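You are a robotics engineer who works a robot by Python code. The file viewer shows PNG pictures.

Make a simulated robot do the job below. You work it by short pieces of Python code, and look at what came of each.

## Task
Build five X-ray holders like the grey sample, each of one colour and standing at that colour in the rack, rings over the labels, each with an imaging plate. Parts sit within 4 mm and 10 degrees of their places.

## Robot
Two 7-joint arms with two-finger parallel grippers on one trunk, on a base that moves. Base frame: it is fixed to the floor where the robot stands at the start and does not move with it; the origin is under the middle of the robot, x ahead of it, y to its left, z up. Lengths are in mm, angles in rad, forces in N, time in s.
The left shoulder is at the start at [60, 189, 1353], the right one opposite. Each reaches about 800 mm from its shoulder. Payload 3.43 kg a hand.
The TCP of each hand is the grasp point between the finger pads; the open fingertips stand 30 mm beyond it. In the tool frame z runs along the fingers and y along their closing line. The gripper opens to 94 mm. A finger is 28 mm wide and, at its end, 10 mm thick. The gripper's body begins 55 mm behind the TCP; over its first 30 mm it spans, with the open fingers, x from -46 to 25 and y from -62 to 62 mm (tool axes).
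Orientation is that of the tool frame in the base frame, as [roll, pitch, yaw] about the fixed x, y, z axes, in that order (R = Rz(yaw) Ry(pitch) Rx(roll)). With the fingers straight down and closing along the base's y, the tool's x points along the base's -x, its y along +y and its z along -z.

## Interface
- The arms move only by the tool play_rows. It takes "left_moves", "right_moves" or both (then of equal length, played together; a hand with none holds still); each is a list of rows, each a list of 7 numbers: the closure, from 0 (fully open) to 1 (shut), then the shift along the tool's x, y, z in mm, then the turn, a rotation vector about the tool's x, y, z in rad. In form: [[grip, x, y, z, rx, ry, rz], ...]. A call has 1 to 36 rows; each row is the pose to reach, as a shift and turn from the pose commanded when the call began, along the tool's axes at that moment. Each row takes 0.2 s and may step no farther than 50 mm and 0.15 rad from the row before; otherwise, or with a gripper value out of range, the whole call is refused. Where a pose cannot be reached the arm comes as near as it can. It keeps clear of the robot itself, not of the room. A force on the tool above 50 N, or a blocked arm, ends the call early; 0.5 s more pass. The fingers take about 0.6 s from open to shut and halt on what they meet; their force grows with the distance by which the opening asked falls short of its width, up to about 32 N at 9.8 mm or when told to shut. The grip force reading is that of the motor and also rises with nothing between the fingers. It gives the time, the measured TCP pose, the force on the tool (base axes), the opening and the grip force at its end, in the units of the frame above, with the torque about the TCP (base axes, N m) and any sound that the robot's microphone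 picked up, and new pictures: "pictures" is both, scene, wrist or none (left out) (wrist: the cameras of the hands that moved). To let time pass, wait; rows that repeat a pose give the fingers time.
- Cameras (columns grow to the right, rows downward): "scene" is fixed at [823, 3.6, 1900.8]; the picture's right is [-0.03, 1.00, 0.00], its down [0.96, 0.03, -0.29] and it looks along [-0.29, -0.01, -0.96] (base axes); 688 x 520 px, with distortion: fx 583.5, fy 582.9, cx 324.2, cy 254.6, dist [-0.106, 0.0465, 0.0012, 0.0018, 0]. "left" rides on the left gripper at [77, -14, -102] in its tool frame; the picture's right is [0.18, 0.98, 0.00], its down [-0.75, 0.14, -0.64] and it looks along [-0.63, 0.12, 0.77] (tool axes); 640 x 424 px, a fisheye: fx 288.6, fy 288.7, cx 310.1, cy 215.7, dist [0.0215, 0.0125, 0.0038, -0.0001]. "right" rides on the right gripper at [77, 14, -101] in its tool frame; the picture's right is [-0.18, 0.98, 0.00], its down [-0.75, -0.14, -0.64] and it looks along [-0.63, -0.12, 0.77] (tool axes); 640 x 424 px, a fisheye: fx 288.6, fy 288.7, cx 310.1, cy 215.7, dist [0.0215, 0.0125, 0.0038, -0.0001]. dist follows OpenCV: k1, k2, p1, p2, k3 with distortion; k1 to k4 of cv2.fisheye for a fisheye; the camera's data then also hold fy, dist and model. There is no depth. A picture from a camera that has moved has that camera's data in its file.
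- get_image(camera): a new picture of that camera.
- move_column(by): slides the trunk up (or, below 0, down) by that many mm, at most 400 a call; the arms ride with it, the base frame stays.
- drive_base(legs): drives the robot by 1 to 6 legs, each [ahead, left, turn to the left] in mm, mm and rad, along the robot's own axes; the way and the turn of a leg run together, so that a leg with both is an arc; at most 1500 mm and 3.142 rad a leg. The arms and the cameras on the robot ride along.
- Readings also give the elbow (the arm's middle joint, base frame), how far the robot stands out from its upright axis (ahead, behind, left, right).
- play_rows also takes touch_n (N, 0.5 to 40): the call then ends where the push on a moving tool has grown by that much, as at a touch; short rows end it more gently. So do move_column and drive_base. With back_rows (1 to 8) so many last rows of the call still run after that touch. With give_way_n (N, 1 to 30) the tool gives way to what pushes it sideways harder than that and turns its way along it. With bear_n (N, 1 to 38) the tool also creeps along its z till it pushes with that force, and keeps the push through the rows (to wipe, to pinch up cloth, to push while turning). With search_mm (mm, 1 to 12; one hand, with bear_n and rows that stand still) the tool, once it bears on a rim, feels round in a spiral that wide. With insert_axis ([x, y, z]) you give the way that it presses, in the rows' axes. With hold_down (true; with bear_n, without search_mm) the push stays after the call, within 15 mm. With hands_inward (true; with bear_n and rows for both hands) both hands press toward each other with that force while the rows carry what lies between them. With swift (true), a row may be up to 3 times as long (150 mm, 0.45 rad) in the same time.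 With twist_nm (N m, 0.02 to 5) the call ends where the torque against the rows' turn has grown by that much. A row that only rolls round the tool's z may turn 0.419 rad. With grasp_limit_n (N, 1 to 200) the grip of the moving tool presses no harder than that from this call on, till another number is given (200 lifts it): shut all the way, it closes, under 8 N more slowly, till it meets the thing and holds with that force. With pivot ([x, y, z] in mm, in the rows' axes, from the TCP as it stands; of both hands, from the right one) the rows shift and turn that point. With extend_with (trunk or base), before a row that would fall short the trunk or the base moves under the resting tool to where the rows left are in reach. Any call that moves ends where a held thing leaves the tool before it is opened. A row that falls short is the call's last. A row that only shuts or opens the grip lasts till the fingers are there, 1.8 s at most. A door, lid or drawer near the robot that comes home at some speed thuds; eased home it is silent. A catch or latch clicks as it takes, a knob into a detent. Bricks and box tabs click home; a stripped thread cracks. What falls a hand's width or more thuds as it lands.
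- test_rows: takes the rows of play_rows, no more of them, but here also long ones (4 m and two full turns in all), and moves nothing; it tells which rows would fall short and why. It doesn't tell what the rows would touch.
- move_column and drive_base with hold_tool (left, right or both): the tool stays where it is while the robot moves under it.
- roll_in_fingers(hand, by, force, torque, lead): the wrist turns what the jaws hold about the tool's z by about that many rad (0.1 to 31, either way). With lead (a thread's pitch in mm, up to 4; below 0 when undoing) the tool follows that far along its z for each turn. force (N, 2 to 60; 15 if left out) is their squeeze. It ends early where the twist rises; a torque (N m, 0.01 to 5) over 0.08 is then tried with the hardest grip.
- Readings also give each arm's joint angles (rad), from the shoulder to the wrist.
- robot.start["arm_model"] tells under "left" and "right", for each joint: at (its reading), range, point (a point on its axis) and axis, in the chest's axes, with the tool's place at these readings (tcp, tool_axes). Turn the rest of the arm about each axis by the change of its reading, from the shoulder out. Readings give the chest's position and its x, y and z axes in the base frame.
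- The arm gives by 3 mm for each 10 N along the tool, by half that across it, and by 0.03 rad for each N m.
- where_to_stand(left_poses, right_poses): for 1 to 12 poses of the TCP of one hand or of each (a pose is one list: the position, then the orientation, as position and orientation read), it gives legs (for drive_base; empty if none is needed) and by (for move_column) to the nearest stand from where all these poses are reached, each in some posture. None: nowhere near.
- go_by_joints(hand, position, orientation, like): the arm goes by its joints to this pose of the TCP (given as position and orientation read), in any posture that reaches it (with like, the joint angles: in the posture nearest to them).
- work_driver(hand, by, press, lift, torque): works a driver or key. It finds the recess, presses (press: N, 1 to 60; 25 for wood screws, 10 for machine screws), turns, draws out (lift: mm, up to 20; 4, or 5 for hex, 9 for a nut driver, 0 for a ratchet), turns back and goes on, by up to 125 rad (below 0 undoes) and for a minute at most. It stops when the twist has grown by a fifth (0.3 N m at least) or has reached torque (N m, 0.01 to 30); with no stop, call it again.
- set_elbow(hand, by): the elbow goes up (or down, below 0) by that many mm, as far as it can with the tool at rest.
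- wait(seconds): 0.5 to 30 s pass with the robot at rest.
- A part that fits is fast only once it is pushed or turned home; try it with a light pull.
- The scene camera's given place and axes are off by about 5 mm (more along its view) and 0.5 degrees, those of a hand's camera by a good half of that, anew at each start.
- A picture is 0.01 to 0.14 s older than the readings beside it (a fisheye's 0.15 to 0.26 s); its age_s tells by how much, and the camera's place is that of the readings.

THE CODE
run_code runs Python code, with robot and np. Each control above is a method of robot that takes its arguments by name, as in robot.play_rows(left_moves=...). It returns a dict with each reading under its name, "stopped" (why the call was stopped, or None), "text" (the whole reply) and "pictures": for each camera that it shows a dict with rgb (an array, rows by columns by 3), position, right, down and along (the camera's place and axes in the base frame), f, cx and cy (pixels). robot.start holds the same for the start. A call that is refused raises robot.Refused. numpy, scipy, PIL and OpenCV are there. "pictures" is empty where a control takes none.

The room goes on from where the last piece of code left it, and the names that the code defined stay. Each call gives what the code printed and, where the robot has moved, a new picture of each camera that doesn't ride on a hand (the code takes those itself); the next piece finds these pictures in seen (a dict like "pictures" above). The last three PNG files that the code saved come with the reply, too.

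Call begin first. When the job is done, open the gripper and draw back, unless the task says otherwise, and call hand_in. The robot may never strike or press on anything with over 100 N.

Request:
begin()

```text
The code runs in /workdir/runs/start0.
time: 0.0
left_position: [350.6, 14.1, 1184.9]
left_orientation: [3.139, 0.001, -3.14]
left_wrist_force: [0.2, -0.3, 0.0]
left_torque: [0.01, 0.03, -0.01]
left_gripper_width: 94.0
left_gripper_force: 0.0
left_joint angles: [-0.543, 0.37, 0.232, 2.033, -0.003, 0.503, 0.546]
left_elbow: [212.7, 98.7, 1614.1]
right_position: [335.5, -241.4, 1150.9]
right_orientation: [-3.14, -0.002, -3.14]
right_wrist_force: [-0.8, 0.6, -0.2]
right_torque: [0.02, -0.01, 0.03]
right_gripper_width: 94.2
right_gripper_force: 0.0
right_joint angles: [0.187, 0.29, 0.389, 2.185, 0.0, 0.278, -0.187]
right_elbow: [228.7, -222.7, 1605.4]
trunk travel left (down, up): [-925.0, 65.0]
robot x, y, heading: [4.5, -0.2, 0.002]
stands out: [404.0, 230.0, 278.0, 304.0]
chest position: [2.3, -2.7, 1353.2]
chest axes: [[1.0, 0.0, -0.0012], [0.0, 1.0, 0.0007], [0.0012, -0.0007, 1.0]]
at 0 s; pictures: scene
```

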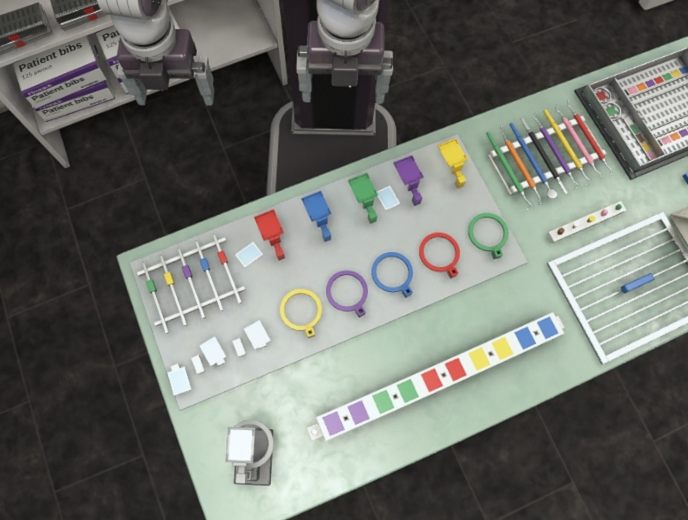

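```python
import cv2, json
from PIL import Image
print(robot.start.keys())
print(robot.start['arm_model'])
p=robot.start['pictures']['scene']
print({k:v for k,v in p.items() if k!='rgb'})
def save(img,name,box=None,s=1):
    im=Image.fromarray(np.asarray(img).astype(np.uint8))
    if box: im=im.crop(box)
    if s!=1: im=im.resize((int(im.width*s),int(im.height*s)),Image.BICUBIC)
    im.save(name)
save(p['rgb'],'a.png',(110,190,350,420),5)
save(p['rgb'],'b.png',(190,390,400,520),6)
save(p['rgb'],'c.png',(280,120,580,400),4)
```

```text
dict_keys(['stopped', 'text', 'time', 'left_position', 'left_orientation', 'left_wrist_force', 'left_torque', 'left_gripper_width', 'left_gripper_force', 'left_joint angles', 'left_elbow', 'right_position', 'right_orientation', 'right_wrist_force', 'right_torque', 'right_gripper_width', 'right_gripper_force', 'right_joint angles', 'right_elbow', 'trunk travel left (down, up)', 'robot x, y, heading', 'stands out', 'chest position', 'chest axes', 'pictures', 'arm_model'])
{'left': {'at': [-0.54332, 0.36984, 0.23265, 2.03418, -0.00314, 0.503, 0.54646], 'range': [[-2.25147, 2.25147], [-0.31416, 2.70526], [-0.45379, 1.65806], [0.03491, 2.56563], [-2.86234, 2.86234], [-2.00713, 0.95993], [-3.00197, 3.00197]], 'point': [[58.4, 189.7, -99.7], [58.3, 189.7, 0.3], [107.3, 160.2, 148.5], [208.6, 99.0, 259.8], [270.5, 61.6, 200.9], [346.8, 15.5, 40.1], [347.1, 15.4, -29.9]], 'axis': [[-0.0012, 0.0007, 1.0], [0.517, 0.856, 0.0001], [0.517, 0.856, 0.0001], [0.517, 0.856, 0.0001], [-0.4152, 0.2507, 0.8745], [0.5194, 0.8546, 0.0016], [-0.0037, 0.0004, 1.0]], 'slides': [False, False, False, False, False, False, False], 'tcp': [347.6, 15.4, -164.9], 'tool_axes': [[-1.0, -0.0003, -0.0037], [-0.0003, 1.0, -0.0004], [0.0037, -0.0004, -1.0]]}, 'right': {'at': [0.1871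, 0.28903, 0.38903, 2.1848, 0.00017, 0.27838, -0.18727], 'range': [[-2.25147, 2.25147], [-0.31416, 2.70526], [-0.45379, 1.65806], [0.03491, 2.56563], [-2.86234, 2.86234], [-2.00713, 0.95993], [-3.00197, 3.00197]], 'point': [[58.4, -188.0, -99.4], [58.3, -187.9, 0.6], [102.6, -196.2, 152.8], [226.9, -219.7, 254.9], [283.1, -230.4, 181.3], [333.0, -239.9, 4.5], [333.1, -240.0, -65.5]], 'axis': [[0.0012, -0.0007, -1.0], [0.1861, 0.9825, -0.0004], [0.1861, 0.9825, -0.0004], [0.1861, 0.9825, -0.0004], [0.2714, -0.0518, -0.9611], [0.1862, 0.9825, -0.0004], [0.0015, -0.0007, -1.0]], 'slides': [False, False, False, False, False, False, False], 'tcp': [333.3, -240.1, -200.5], 'tool_axes': [[-1.0, 0.0, -0.0015], [0.0, 1.0, -0.0007], [0.0015, -0.0007, -1.0]]}}
{'position': array([ 823. ,    3.6, 1900.8]), 'right': array([-0.0268,  0.9996,  0.    ]), 'down': array([ 0.9557,  0.0256, -0.2931]), 'along': array([-0.293 , -0.0079, -0.9561]), 'f': 583.5, 'cx': 324.2, 'cy': 254.6, 'fy': 582.9, 'dist': array([-0.106 ,  0.0465,  0.0012,  0.0018,  0.    ]), 'model': 'radial', 'age_s': 0.046}
at 0 s; pictures: a.png, b.png, c.png
```

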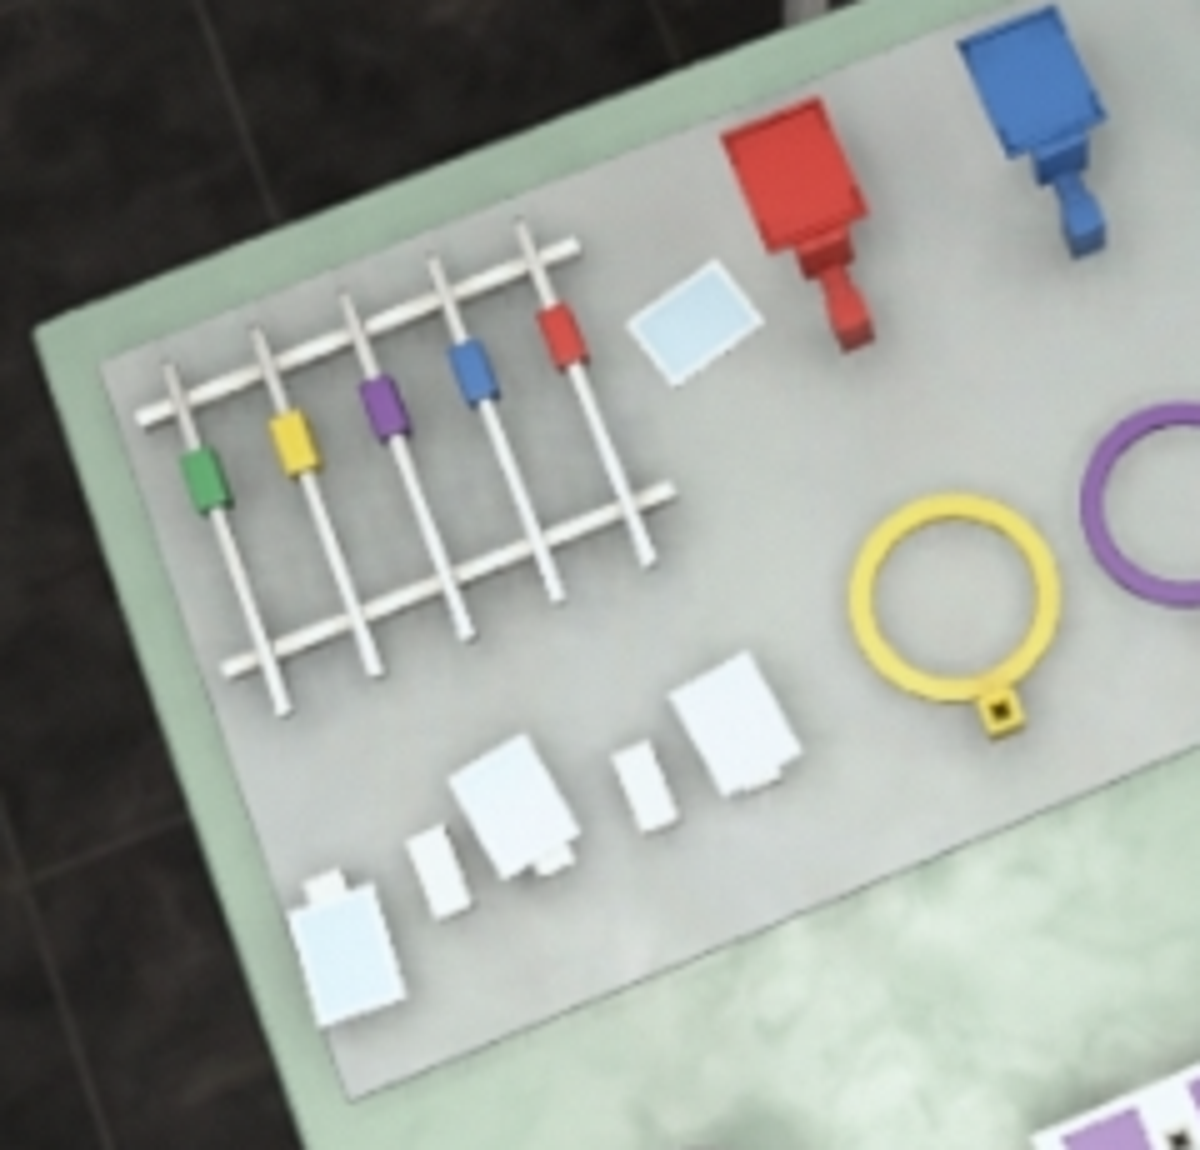

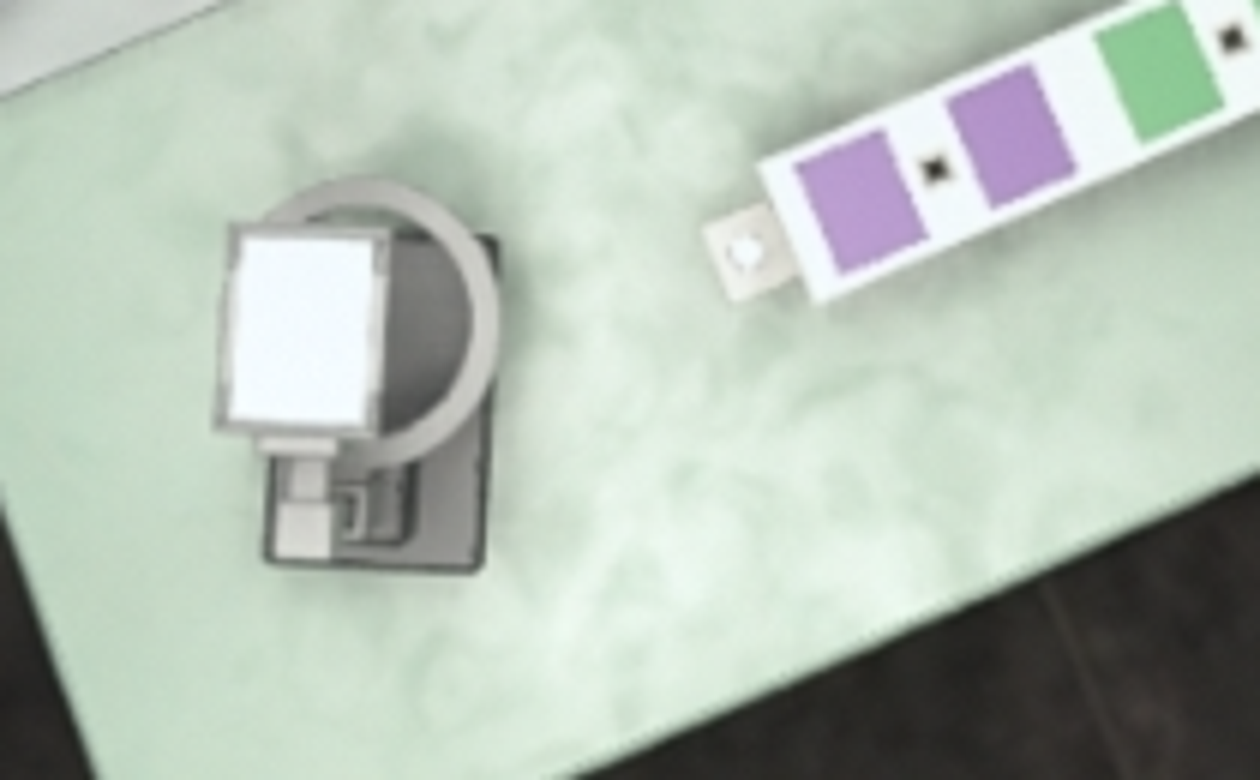

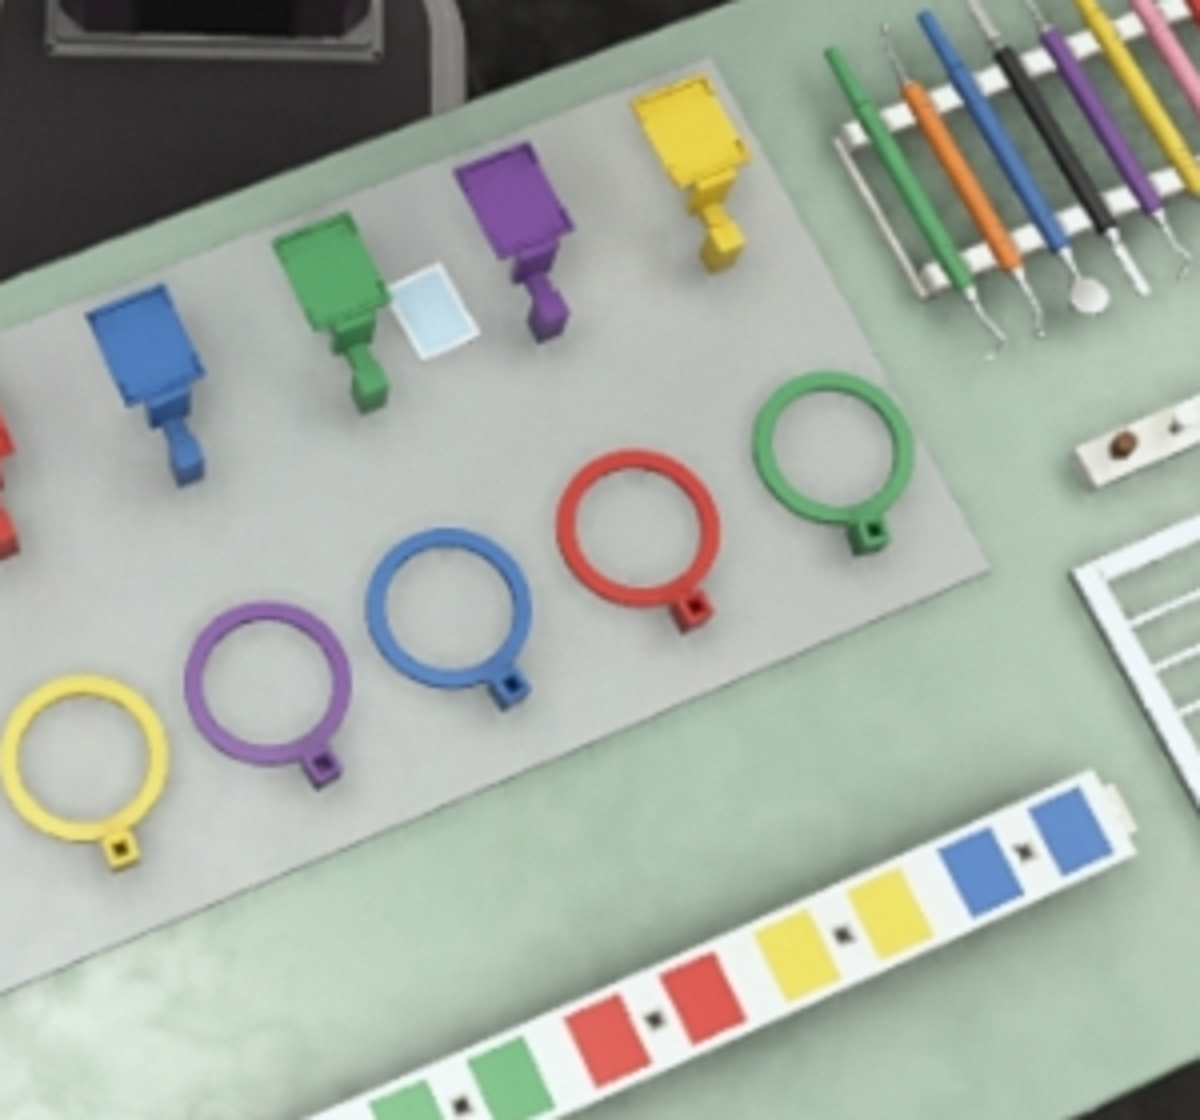

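```python
from scipy.spatial.transform import Rotation as Rot
import time
np.set_printoptions(precision=2,suppress=True,linewidth=160)
def RPY(o): return Rot.from_euler('xyz',o).as_matrix()
def cam_R(p): return np.stack([p['right'],p['down'],p['along']],1)
def Kof(p): return np.array([[p['f'],0,p['cx']],[0,p.get('fy',p['f']),p['cy']],[0,0,1.]])
def ray(p,uv):
    uv=np.asarray(uv,float).reshape(-1,1,2)
    if p['model']=='radial': n=cv2.undistortPoints(uv,Kof(p),np.asarray(p['dist'],float))
    else: n=cv2.fisheye.undistortPoints(uv,Kof(p),np.asarray(p['dist'],float)[:4])
    n=n.reshape(-1,2); d=np.c_[n,np.ones(len(n))]@cam_R(p).T
    return d/np.linalg.norm(d,axis=1,keepdims=True)
def onz(p,uv,z):
    d=ray(p,uv); o=np.asarray(p['position']); r=o+d*((z-o[2])/d[:,2])[:,None]
    return r[0] if len(r)==1 else r
def proj(p,X):
    X=np.asarray(X,float).reshape(-1,3); c=(X-p['position'])@cam_R(p)
    if p['model']=='radial':
        u,_=cv2.projectPoints(c,np.zeros(3),np.zeros(3),Kof(p),np.asarray(p['dist'],float)); u=u.reshape(-1,2)
    else:
        r=np.hypot(c[:,0],c[:,1]); th=np.arctan2(r,c[:,2]); k=p['dist']
        td=th*(1+k[0]*th**2+k[1]*th**4+k[2]*th**6+k[3]*th**8)
        u=np.c_[p['cx']+p['f']*td*c[:,0]/np.maximum(r,1e-9),p['cy']+p['fy']*td*c[:,1]/np.maximum(r,1e-9)]
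    return u[0] if len(u)==1 else u
def tri(obs):
    A=np.zeros((3,3));b=np.zeros(3)
    for p,uv in obs:
        d=ray(p,uv)[0];M=np.eye(3)-np.outer(d,d);A+=M;b+=M@p['position']
    X=np.linalg.solve(A,b)
    return X,[np.round(proj(p,X)-np.array(uv),1) for p,uv in obs]
S0=robot.start['pictures']['scene']
r=robot.get_image(camera='left'); L0=r['pictures']['left']
r=robot.get_image(camera='right'); R0=r['pictures']['right']
print(r['text'])
print({k:v for k,v in R0.items() if k!='rgb'})
save(L0['rgb'],'a.png',s=2);save(R0['rgb'],'b.png',s=2)
```

```text
taken
{'position': array([ 259.8, -226.9, 1251.6]), 'right': array([ 0.18,  0.98, -0.  ]), 'down': array([ 0.75, -0.14,  0.64]), 'along': array([ 0.63, -0.12, -0.77]), 'f': 288.6, 'cx': 310.1, 'cy': 215.7, 'fy': 288.7, 'dist': array([ 0.02,  0.01,  0.  , -0.  ]), 'model': 'fisheye', 'age_s': 0.191}
at 0 s; pictures: a.png, b.png
```

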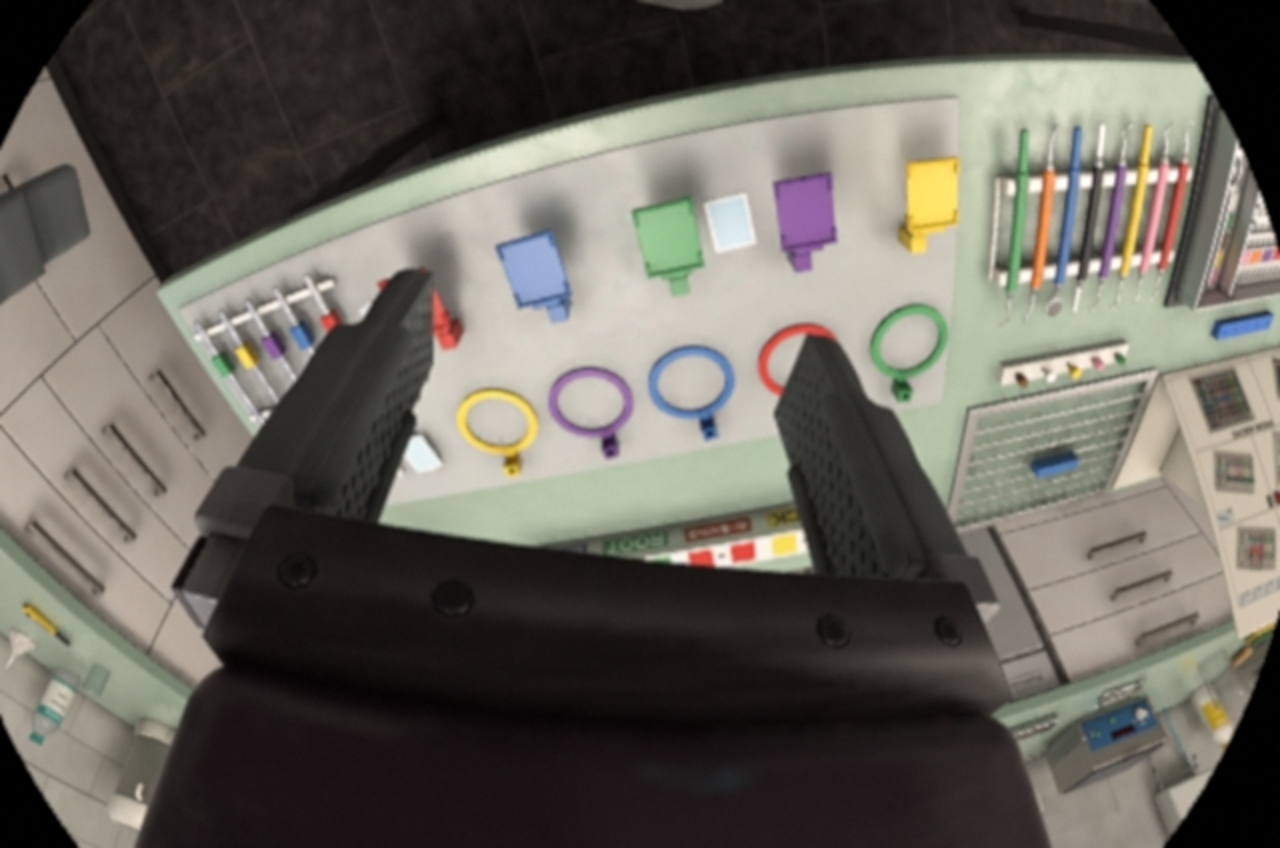

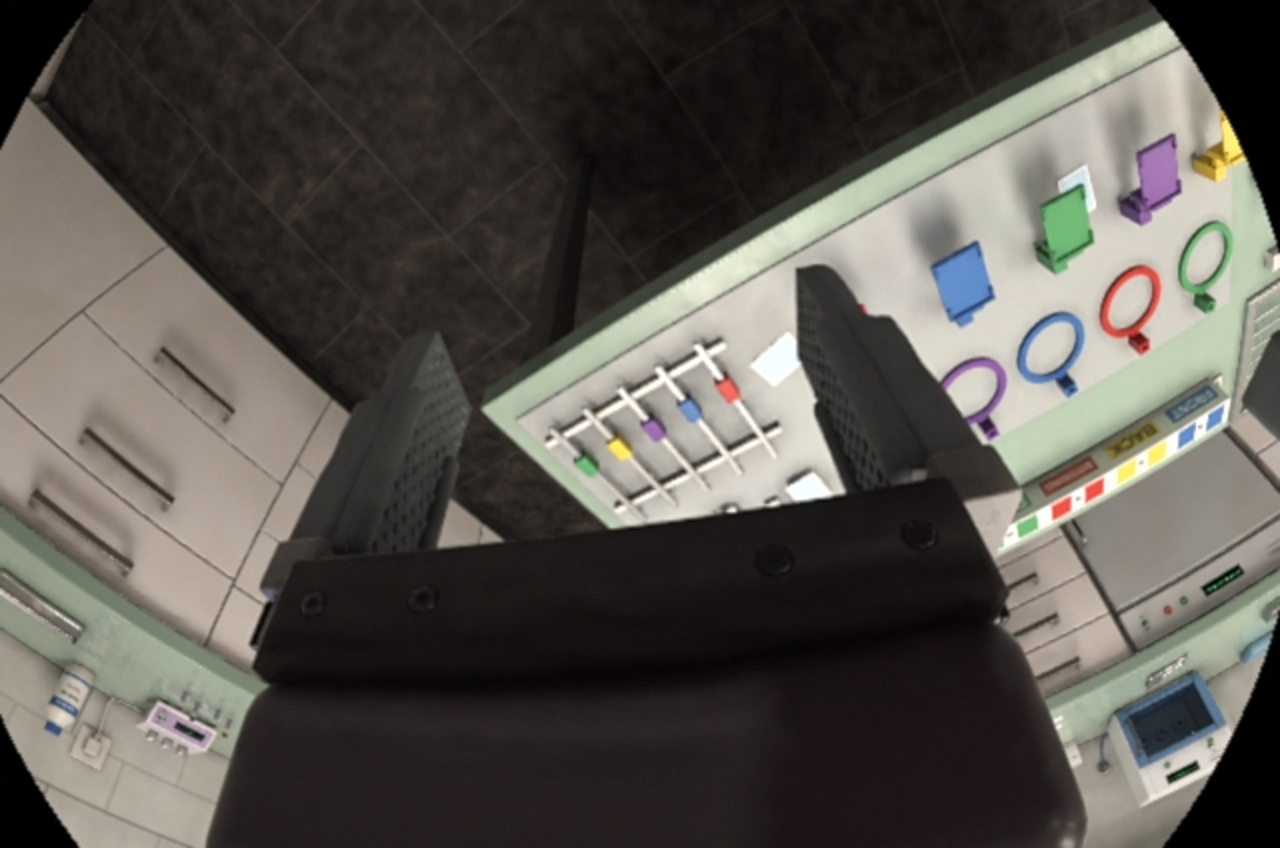

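```python
print('mat corner far left',tri([(S0,(280+712/4,120+58/4)),(L0,(958/2,98/2))]))
print('table corner',tri([(S0,(110+35/5,190+328/5)),(R0,(482/2,407/2)),(L0,(160/2,291/2))]))
print('mat corner',tri([(S0,(110+102/5,190+365/5)),(R0,(518/2,416/2))]))
print('plate',tri([(S0,(280+434/4,120+311/4)),(L0,(730/2,223/2))]))
print('blue ring',tri([(S0,(280+448/4,120+608/4)),(L0,(691/2,382/2)),(R0,(1051/2,348/2))]))
print('blue block',tri([(S0,(280+146/4,120+345/4)),(L0,(533/2,270/2)),(R0,(963/2,280/2))]))
print('red sleeve',tri([(S0,(110+563/5,190+337/5)),(R0,(727/2,390/2))]))
print('rack hole red',tri([(S0,(280+655/4,120+1019/4)),(L0,(721/2,556/2)),(R0,(1078/2,499/2))]))
```

```text
mat corner far left (array([253.67, 251.23, 873.49]), [array([-1.3,  1. ]), array([ 2. , -0.3])])
table corner (array([ 521.  , -391.84,  877.78]), [array([-0.8, -0.3]), array([0.5, 0.6]), array([ 0.5, -0.5])])
mat corner (array([ 534.88, -364.25,  877.05]), [array([-0.6, -0.1]), array([ 0.6, -0.2])])
plate (array([396.74, 108.73, 882.41]), [array([-2.5,  0.6]), array([3.2, 0.3])])
blue ring (array([541.88, 114.68, 879.58]), [array([-2.4,  1. ]), array([ 1.8, -0.8]), array([1.1, 0.4])])
blue block (array([437.23, -25.71, 931.55]), [array([-2.9,  0.6]), array([ 2.8, -1.2]), array([1.4, 0.9])])
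red sleeve (array([ 525.7 , -190.87,  895.34]), [array([-1.6,  0.3]), array([ 1.7, -0.8])])
rack hole red (array([727.58, 196.64, 913.78]), [array([-2.7,  1. ]), array([ 1.9, -1.3]), array([0.7, 1.2])])
at 0 s; pictures: none, as the robot has not moved
```

```python
a=onz(S0,(117,256),877); b=onz(S0,(688,37),877); print(a,b,np.arctan2(b[1]-a[1],b[0]-a[0])-np.pi/2)
h1=onz(S0,(190+935/6,390+169/6),914);h5=onz(S0,(280+1024/4,120+852/4),914);print(h1,h5,np.arctan2(h5[1]-h1[1],h5[0]-h1[0])-np.pi/2,np.linalg.norm(h5-h1)/4)
TH=np.arctan2(h5[1]-h1[1],h5[0]-h1[0])-np.pi/2
def Rz(a): return Rot.from_euler('z',a).as_matrix()
def toT(X): return np.asarray(X)@Rz(TH)
def frT(X): return np.asarray(X,float)@Rz(TH).T
for n,uv,z in [('corner',(117,256),877),('h1',(345.8,418.2),914),('h5',(536,333),914),('sample base',(252,476),885),('sample top',(241,445),1030),('shelf',(287,85),0),('shelf2',(68,167),0),('base fl',(397,150),200),('base r',(268,190),200),('col',(342,130),300),
  ('red blk',(269,225),930),('yel blk',(452,152),930),('yring',(301,310),880),('gring',(488,232),880),('pl',(179,380),900),('pl',(212,351),900),('pl',(257,335),900),('pl',(249,254),878),('pl',(388,198),878),('green rod',(151,286),895)]:
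    X=onz(S0,uv,z);print(n,X,toT(X))
save(S0['rgb'],'a.png',(0,0,450,250),3)
```

```text
[ 522.14 -390.37  877.  ] [ -9.83 773.95 877.  ] 0.4285659964590267
[800.31  38.29 914.  ] [651.87 363.37 914.  ] 0.42835769440544946 89.34006631306575
corner [ 522.14 -390.37  877.  ] [ 312.81 -571.99  877.  ]
h1 [800.37  38.24 914.  ] [ 743.94 -297.67  914.  ]
h5 [651.87 363.37 914.  ] [743.91  59.76 914.  ]
sample base [ 898.04 -114.2   885.  ] [ 769.46 -476.91  885.  ]
sample top [ 845.27 -115.52 1030.  ] [ 720.92 -456.18 1030.  ]
shelf [-427.5  -171.15    0.  ] [-459.97   21.89    0.  ]
shelf2 [ -70.74 -959.99   -0.  ] [-463.11 -843.87   -0.  ]
base fl [-59.71 215.88 200.  ] [ 35.35 221.18 200.  ]
base r [  92.49 -194.09  200.  ] [   3.52 -214.97  200.  ]
col [-71.87  34.37 300.  ] [-51.1   61.12 300.  ]
red blk [ 473.25 -103.62  930.  ] [ 387.45 -290.83  930.  ]
yel blk [319.87 227.03 930.  ] [385.27  73.65 930.  ]
yring [614.46 -43.36 880.  ] [ 540.93 -294.68  880.  ]
gring [457.74 299.32 880.  ] [540.71  82.14 880.  ]
pl [ 746.09 -245.84  900.  ] [ 576.57 -533.54  900.  ]
pl [ 694.81 -192.92  900.  ] [ 551.9 -464.1  900. ]
pl [ 664.69 -116.84  900.  ] [ 556.1  -382.38  900.  ]
pl [ 512.09 -143.08  878.  ] [ 406.39 -342.86  878.  ]
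pl [394.11 112.87 878.  ] [405.39 -61.04 878.  ]
green rod [ 581.86 -313.56  895.  ] [ 399.04 -526.92  895.  ]
at 0 s; pictures: a.png
```

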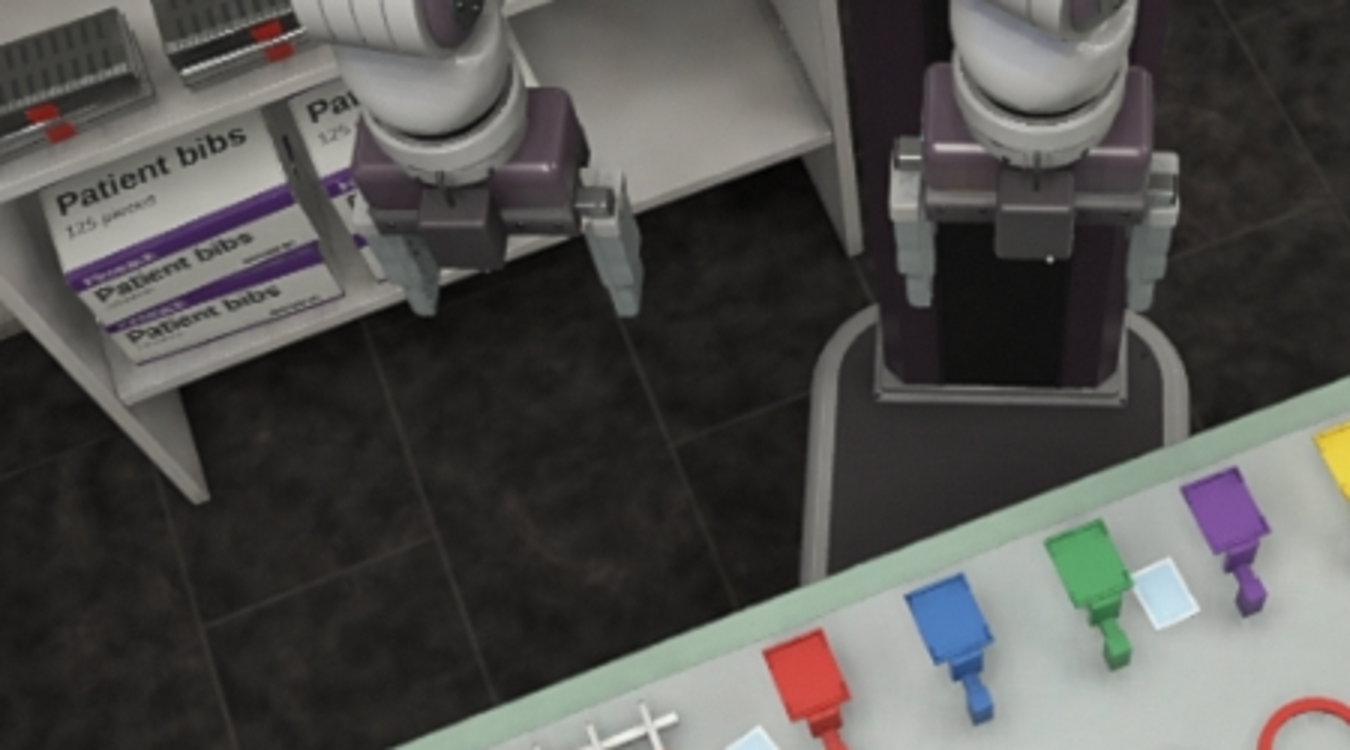

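```python
ST={}
def upd(r):
    for k,v in r.items():
        if k not in('pictures',): ST[k]=v
    return r
upd(robot.start)
G={'left':0.,'right':0.}
RT=Rz(TH)
def pose(h):  # in table frame
    return toT(ST[h+'_position']), RT.T@RPY(ST[h+'_orientation'])
def Tcam(p):
    q=dict(p)
    for k in('position','right','down','along'): q[k]=toT(p[k])
    return q
DOWN=np.diag([-1.,1,-1])
def Ry(a): return Rot.from_euler('y',a).as_matrix()
def Rx(a): return Rot.from_euler('x',a).as_matrix()
def ori(tilt=0,yaw=0,roll=0):
    # tilt>0: fingers point ahead (deg); yaw about vertical; roll about tool z
    return Rz(np.radians(yaw))@Ry(-np.radians(tilt))@DOWN@Rz(np.radians(roll))
def mkrows(h,wps,g=None,step=35,astep=0.12,ease=True):
    p0,R0=pose(h); g=G[h] if g is None else g
    rows=[];pa,Ra=p0,R0
    for (pb,Rb) in wps:
        pb=pa if pb is None else np.asarray(pb,float); Rb=Ra if Rb is None else Rb
        rv=Rot.from_matrix(Ra.T@Rb).as_rotvec()
        n=int(max(1,np.ceil(np.linalg.norm(pb-pa)/step),np.ceil(np.linalg.norm(rv)/astep)))
        ts=list(np.arange(1,n+1)/n)
        if ease and n>1: ts=[0.4/n]+ts[:-1]+[1-0.35/n,1]
        for t in ts:
            p=pa+(pb-pa)*t; R=Ra@Rot.from_rotvec(rv*t).as_matrix()
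            rows.append([g]+list(R0.T@(p-p0))+list(Rot.from_matrix(R0.T@R).as_rotvec()))
        pa,Ra=pb,Rb
    return [[float(x) for x in r] for r in rows]
def play(h,rows,**kw):
    r=upd(robot.play_rows(**{h+'_moves':rows},**kw)); G[h]=rows[-1][0]
    if r['stopped']: print('STOPPED',r['stopped'])
    for l in r['text'].split('\n'):
        if any(w in l for w in('sound','heard','short','click','thud')): print('>>',l)
    return r
def move(h,p=None,R=None,g=None,step=35,astep=0.12,**kw):
    p0,R0=pose(h); p=p0 if p is None else np.asarray(p,float); R=R0 if R is None else R
    rows=mkrows(h,[(p,R)],g,step,astep)
    if len(rows)>36:
        rv=Rot.from_matrix(R0.T@R).as_rotvec()
        r=move(h,(p+p0)/2,R0@Rot.from_rotvec(rv/2).as_matrix(),g,step,astep,**kw)
        if r['stopped']: return r
        return move(h,p,R,g,step,astep,**kw)
    r=play(h,rows,**kw)
    q,Q=pose(h); e=np.linalg.norm(q-p); ea=np.linalg.norm(Rot.from_matrix(Q.T@R).as_rotvec())
    if (e>3 or ea>0.03) and not r['stopped']: print('off target',h,q-p,ea)
    return r
def test(h,wps):
    rows=mkrows(h,wps,step=2000,astep=3,ease=False)
    return robot.test_rows(**{h+'_moves':rows})['text']
def show(h):
    p,R=pose(h); print(h,'p',p,'z',R[:,2],'y',R[:,1],'F',toT(ST[h+'_wrist_force']),'w',ST[h+'_gripper_width'],'gf',ST[h+'_gripper_force'],'q',ST[h+'_joint angles'])
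def shot(c):
    r=robot.get_image(camera=c); return Tcam(r['pictures'][c])
S0T=Tcam(S0);L0T=Tcam(L0);R0T=Tcam(R0)
r=upd(robot.drive_base(legs=[[0,0,TH-0.002],[100,-230,0]])); print(r['text'])
show('left');show('right')
```

```text
time: 3.7
left_position: [498.9, -3.0, 1186.2]
left_orientation: [3.14, 0.001, -2.701]
left_wrist_force: [0.0, -0.4, 0.9]
left_torque: [0.0, 0.01, 0.01]
left_gripper_width: 94.0
left_gripper_force: 0.1
left_joint angles: [-0.543, 0.37, 0.232, 2.033, -0.003, 0.506, 0.546]
left_elbow: [337.1, 10.2, 1612.8]
right_position: [593.5, -240.0, 1150.6]
right_orientation: [3.14, -0.001, -2.7]
right_wrist_force: [0.1, -0.4, 0.3]
right_torque: [0.01, -0.01, 0.0]
right_gripper_width: 94.2
right_gripper_force: 0.0
right_joint angles: [0.187, 0.29, 0.389, 2.185, 0.003, 0.279, -0.19]
right_elbow: [490.1, -268.5, 1607.1]
trunk travel left (down, up): [-925.0, 65.0]
robot x, y, heading: [185.5, -163.7, 0.442]
stands out: [405.0, 253.0, 278.0, 304.0]
chest position: [188.8, -166.9, 1352.6]
chest axes: [[0.9047, 0.4261, -0.0013], [-0.4261, 0.9047, 0.0008], [0.0015, -0.0002, 1.0]]
left p [ 452.58 -209.96 1186.2 ] z [ 0.  0. -1.] y [-0.01  1.    0.  ] F [-0.17 -0.36  0.9 ] w 94.0 gf 0.1 q [-0.543, 0.37, 0.232, 2.033, -0.003, 0.506, 0.546]
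right p [ 440.19 -464.84 1150.6 ] z [-0.  0. -1.] y [-0.01  1.    0.  ] F [-0.08 -0.41  0.3 ] w 94.2 gf 0.0 q [0.187, 0.29, 0.389, 2.185, 0.003, 0.279, -0.19]
at 4 s; pictures: scene
```

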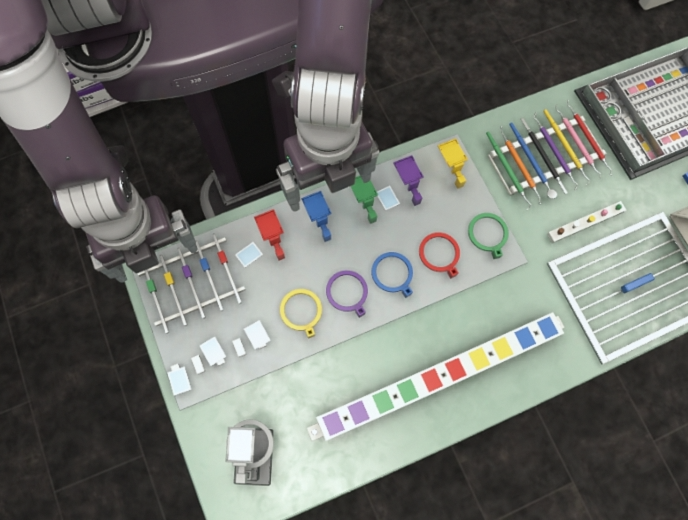

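```python
print(test('right',[((640,-480,1080),ori(30))]))
r=move('right',(640,-480,1080),ori(30)); show('right')
A1=shot('right'); save(A1['rgb'],'a.png',s=2)
```

```text
every row is in reach
right p [ 639.26 -480.99 1079.7 ] z [ 0.5  -0.   -0.87] y [ 0.  1. -0.] F [-0.08  1.03  0.8 ] w 94.2 gf 0.2 q [0.18, 0.264, 1.344, 0.946, 0.84, 0.108, -0.979]
at 6 s; pictures: scene, a.png
```

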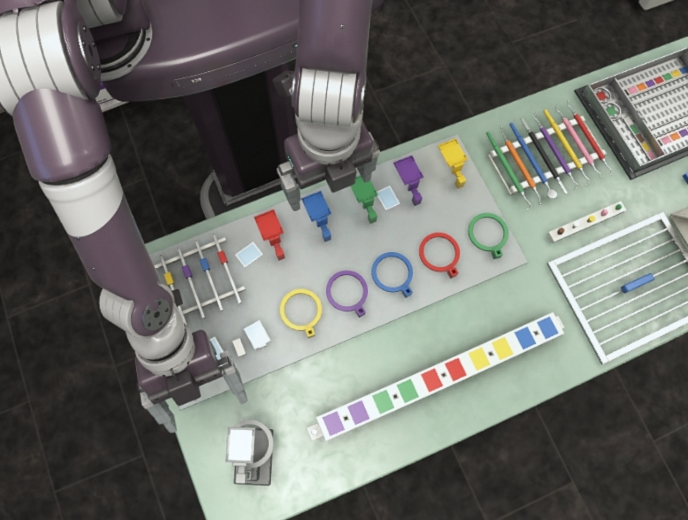

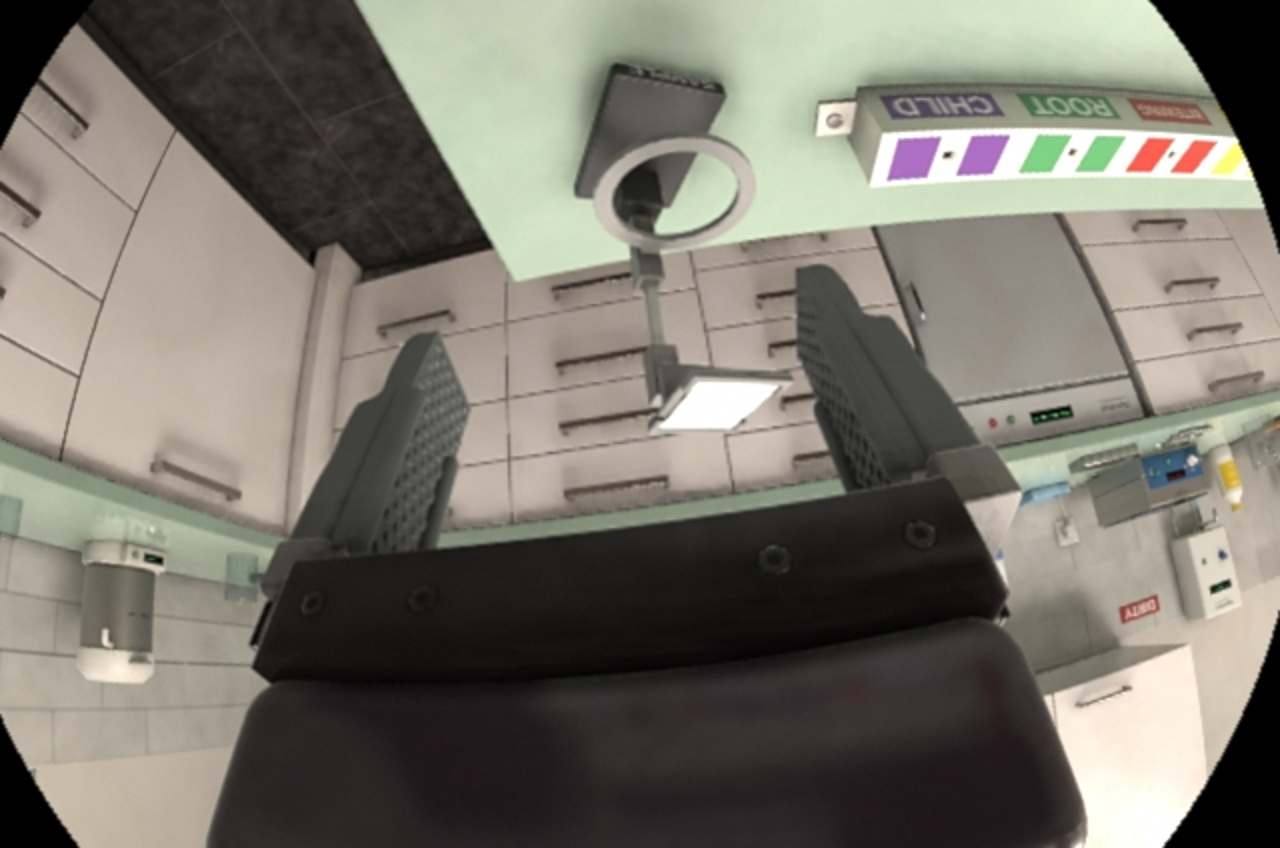

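```python
print('plate',tri([(S0T,(190+302/6,390+331/6)),(A1,(718/2,404/2))]))
print('ring',tri([(S0T,(190+352/6,390+322/6)),(A1,(675/2,193/2))]))
print('hole1',tri([(S0T,(345.8,418.2)),(A1,(948/2,155/2))]))
def up(p,name,box,s): 
    im=Image.fromarray(p['rgb']).crop(box); im=im.resize((int(im.width*s),int(im.height*s)),Image.BICUBIC).rotate(180); im.save(name)
up(A1,'a.png',(270,20,420,230),5)
```

```text
plate (array([ 721.44, -454.19, 1050.45]), [array([ 0.1, -0.1]), array([-0.2,  0.1])])
ring (array([ 720.82, -455.61,  945.57]), [array([-0., -0.]), array([-0.,  0.])])
hole1 (array([ 744.62, -298.63,  914.02]), [array([-0.4,  0.6]), array([ 0.9, -0.4])])
at 6 s; pictures: a.png
```

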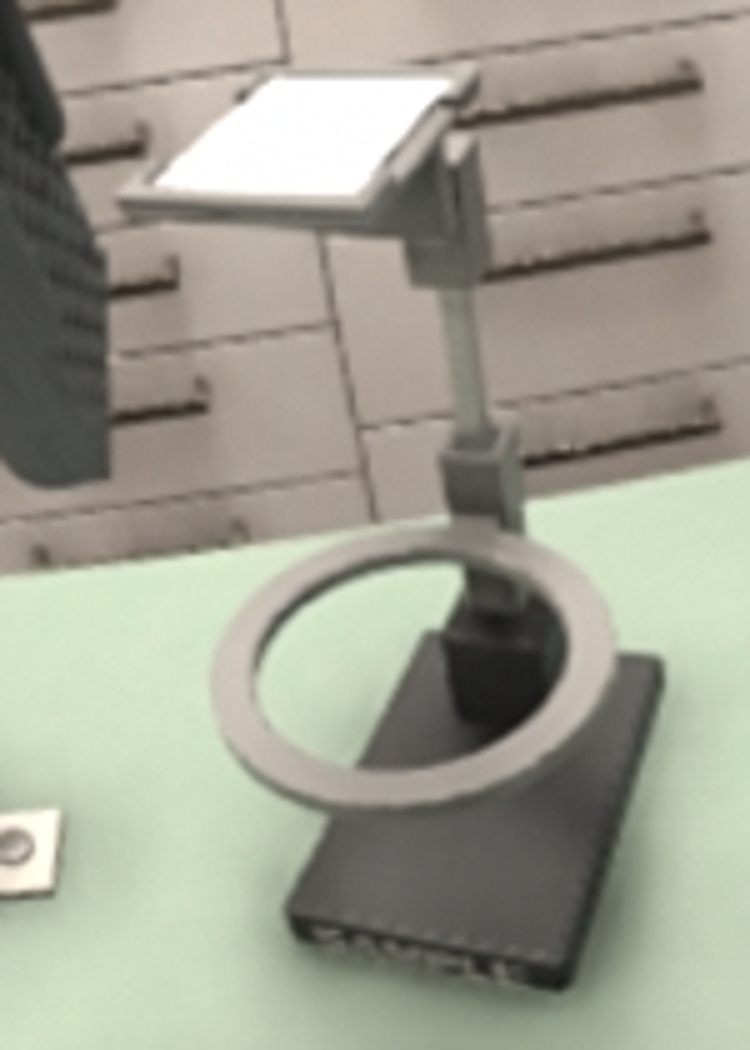

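```python
wp=[((620,-570,1080),ori(30,20)),((710,-562,1010),ori(35,63))]
t=test('right',wp);print(t)
if t.startswith('every'):
    for p,R in wp: move('right',p,R)
    show('right')
    A2=shot('right'); save(A2['rgb'],'a.png',s=2); up(A2,'b.png',(220,0,420,270),4)
```

```text
right hand would fall short: row 2 (row 2: joint 6 at its end (1 is at the shoulder); short by 7.0 mm and 0.052 rad; another posture of the arm reaches the last pose; with extend_with the robot looks for a place from which the rows are in reach)
at 6 s; pictures: scene
```

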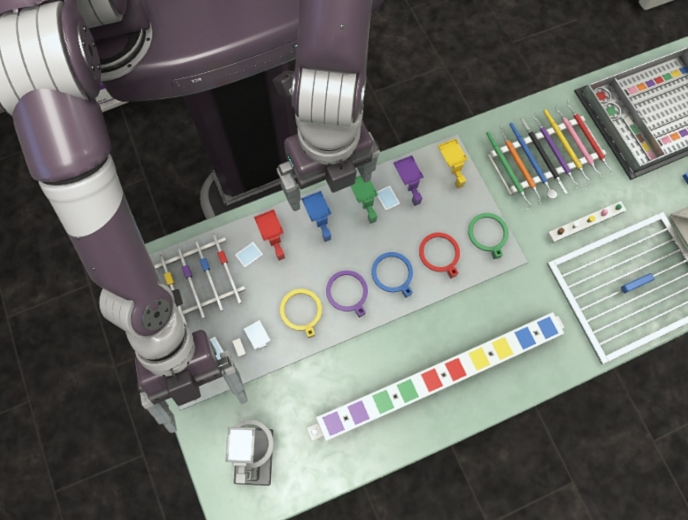

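```python
wp=[((620,-570,1080),ori(30,20)),((700,-556,1010),ori(35,50))]
t=test('right',wp);print(t)
if t.startswith('every'):
    for p,R in wp: move('right',p,R)
    show('right')
    A2=shot('right'); save(A2['rgb'],'a.png',s=2); up(A2,'b.png',(220,0,420,270),4)
```

```text
every row is in reach
right p [ 700.01 -556.44 1010.  ] z [ 0.36  0.44 -0.82] y [-0.77  0.64  0.  ] F [-0.38  0.61  0.1 ] w 94.2 gf 0.0 q [0.473, 1.159, 0.756, 0.351, 0.792, 0.895, -1.855]
at 10 s; pictures: scene, a.png, b.png
```

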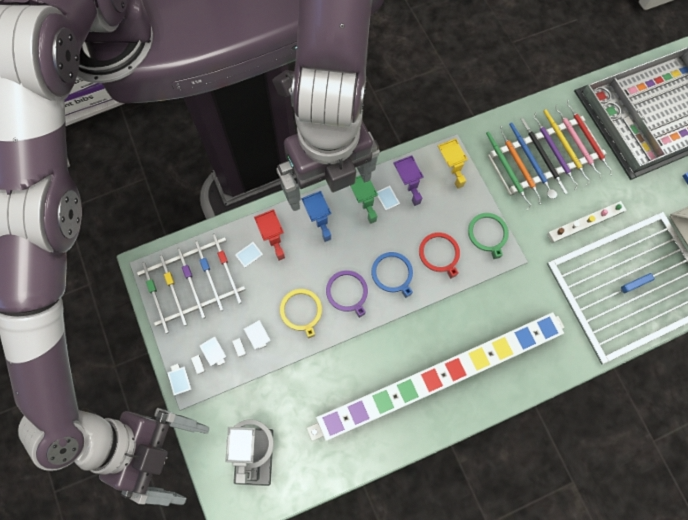

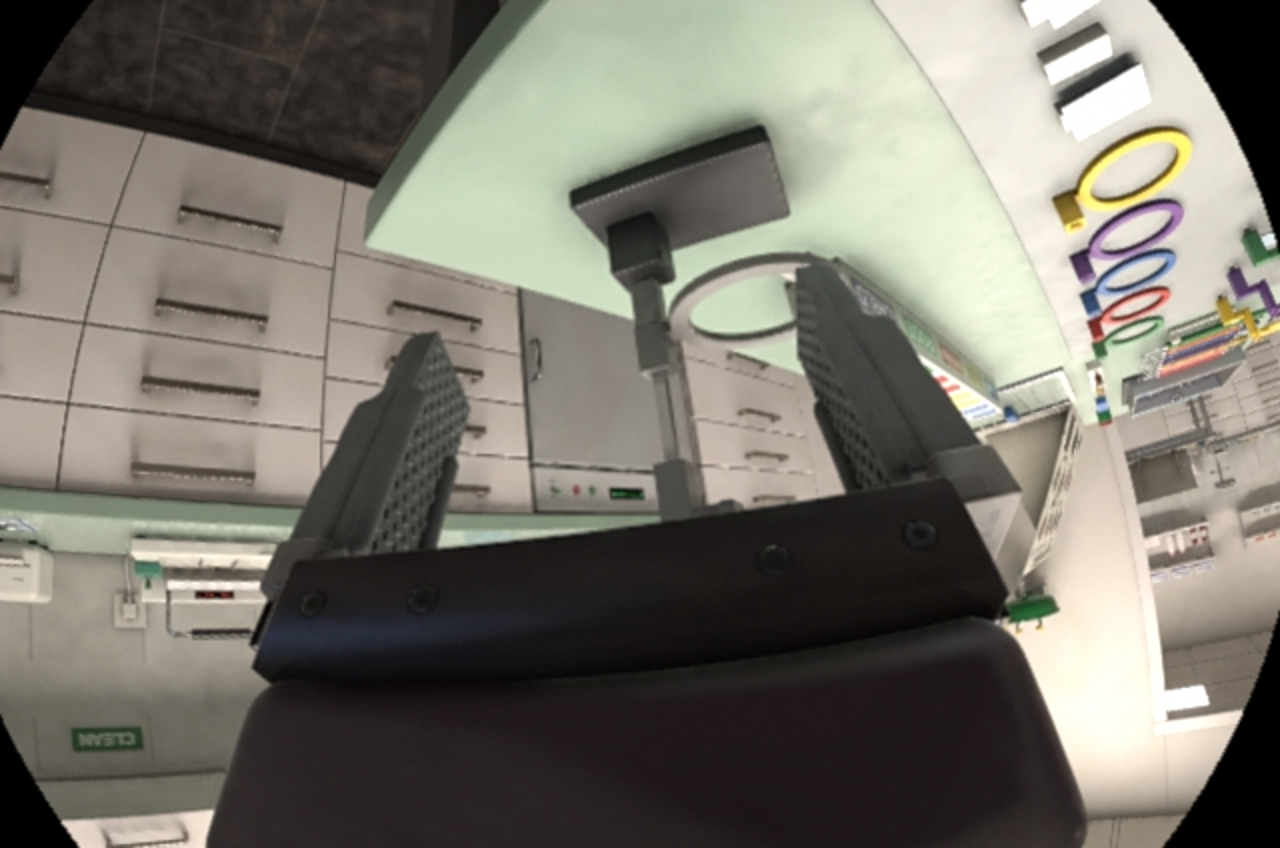

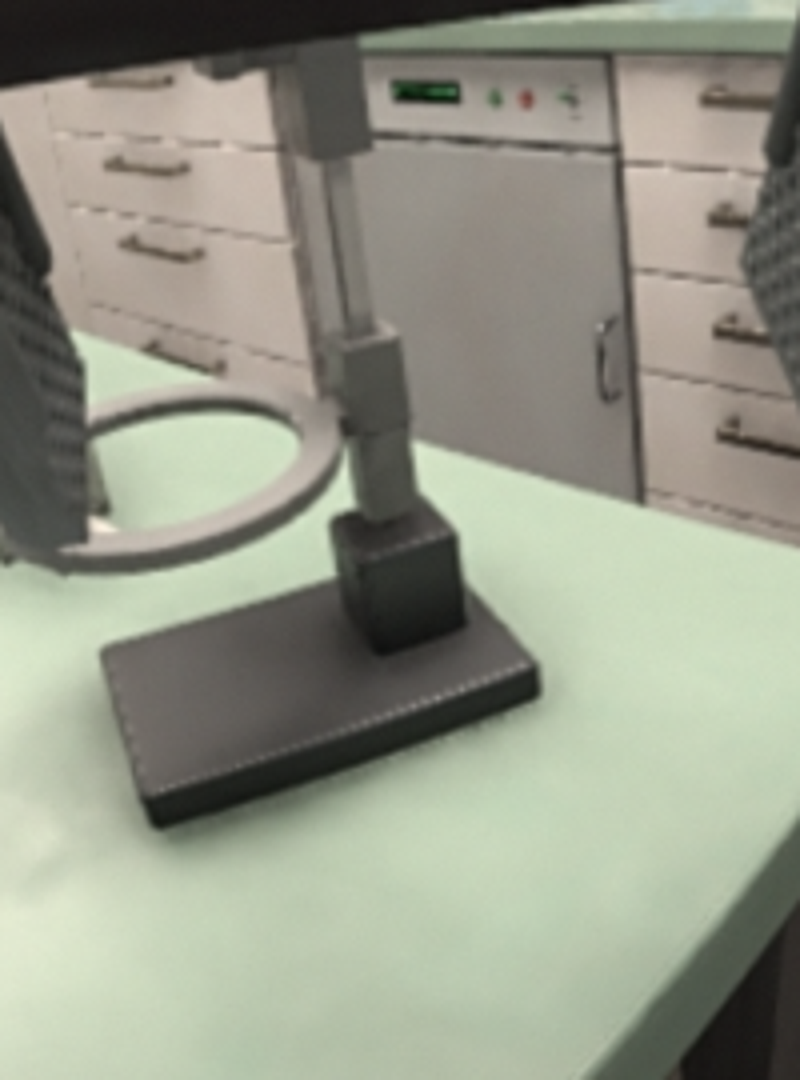

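```python
def plane(p,O,e1,e2,r1,r2,s=6,grid=10,name=None,gain=1.0,lines=True,marks=None):
    # picture right = e1 (r1 range), picture up = e2 (r2 range)
    O,e1,e2=[np.asarray(v,float) for v in(O,e1,e2)]
    a=np.arange(r1[0],r1[1],1/s);b=np.arange(r2[1],r2[0],-1/s)
    A,B=np.meshgrid(a,b);X=O+A[...,None]*e1+B[...,None]*e2
    if p['model']=='radial':
        c=(X.reshape(-1,3)-p['position'])@cam_R(p);x=c[:,0]/c[:,2];y=c[:,1]/c[:,2];k=p['dist'];r2_=x*x+y*y
        f=1+k[0]*r2_+k[1]*r2_**2
        u=np.c_[p['cx']+p['f']*(x*f+2*k[2]*x*y+k[3]*(r2_+2*x*x)),p['cy']+p['fy']*(y*f+k[2]*(r2_+2*y*y)+2*k[3]*x*y)]
    else: u=proj(p,X.reshape(-1,3))
    u=u.reshape(A.shape+(2,)).astype(np.float32)
    im=cv2.remap(np.ascontiguousarray(p['rgb']),u[...,0],u[...,1],cv2.INTER_CUBIC)
    if gain!=1: im=np.clip(255*(im/255.)**(1/gain),0,255).astype(np.uint8)
    if grid:
        ov=im.copy()
        for v in np.arange(np.ceil(r1[0]/grid)*grid,r1[1],grid):
            x=int(round((v-r1[0])*s)); cv2.line(ov,(x,0),(x,im.shape[0] if lines else 8),(0,255,255),1)
        for v in np.arange(np.ceil(r2[0]/grid)*grid,r2[1],grid):
            y=int(round((r2[1]-v)*s)); cv2.line(ov,(0,y),(im.shape[1] if lines else 8,y),(0,255,255),1)
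        im=cv2.addWeighted(im,.7,ov,.3,0)
        for v in np.arange(np.ceil(r1[0]/grid)*grid,r1[1],grid):
            x=int(round((v-r1[0])*s)); cv2.putText(im,'%d'%v,(x-12,12),0,.38,(255,0,0),1)
        for v in np.arange(np.ceil(r2[0]/grid)*grid,r2[1],grid):
            y=int(round((r2[1]-v)*s)); cv2.putText(im,'%d'%v,(0,y+4),0,.38,(255,0,0),1)
    if name: Image.fromarray(im).save(name)
    return im
def top(p,z,xr,yr,s=6,**kw):  # right = +Y (labelled Y), up = -X ... shown like the scene camera
    return plane(p,(0,0,z),(0,1,0),(-1,0,0),yr,(-xr[1],-xr[0]),s,**kw)
move('right',(700,-556,1060),ori(35,50))
A3=shot('right')
print(tri([(A1,(646/2,279/2)),(A2,(656/2,372/2))]))
d=np.array([np.cos(np.radians(-26)),np.sin(np.radians(-26)),0])
O=(765,-477,0)
i1=plane(A2,O,d,(0,0,1),(-90,30),(870,1070),5)
i2=plane(A3,O,d,(0,0,1),(-90,30),(870,1070),5)
save(np.hstack([i1,i2]),'a.png'); save(A3['rgb'],'b.png',s=2)
```

```text
(array([ 759.46, -475.94,  963.78]), [array([0. , 0.1]), array([ 0.1, -0.2])])
at 12 s; pictures: scene, a.png, b.png
```

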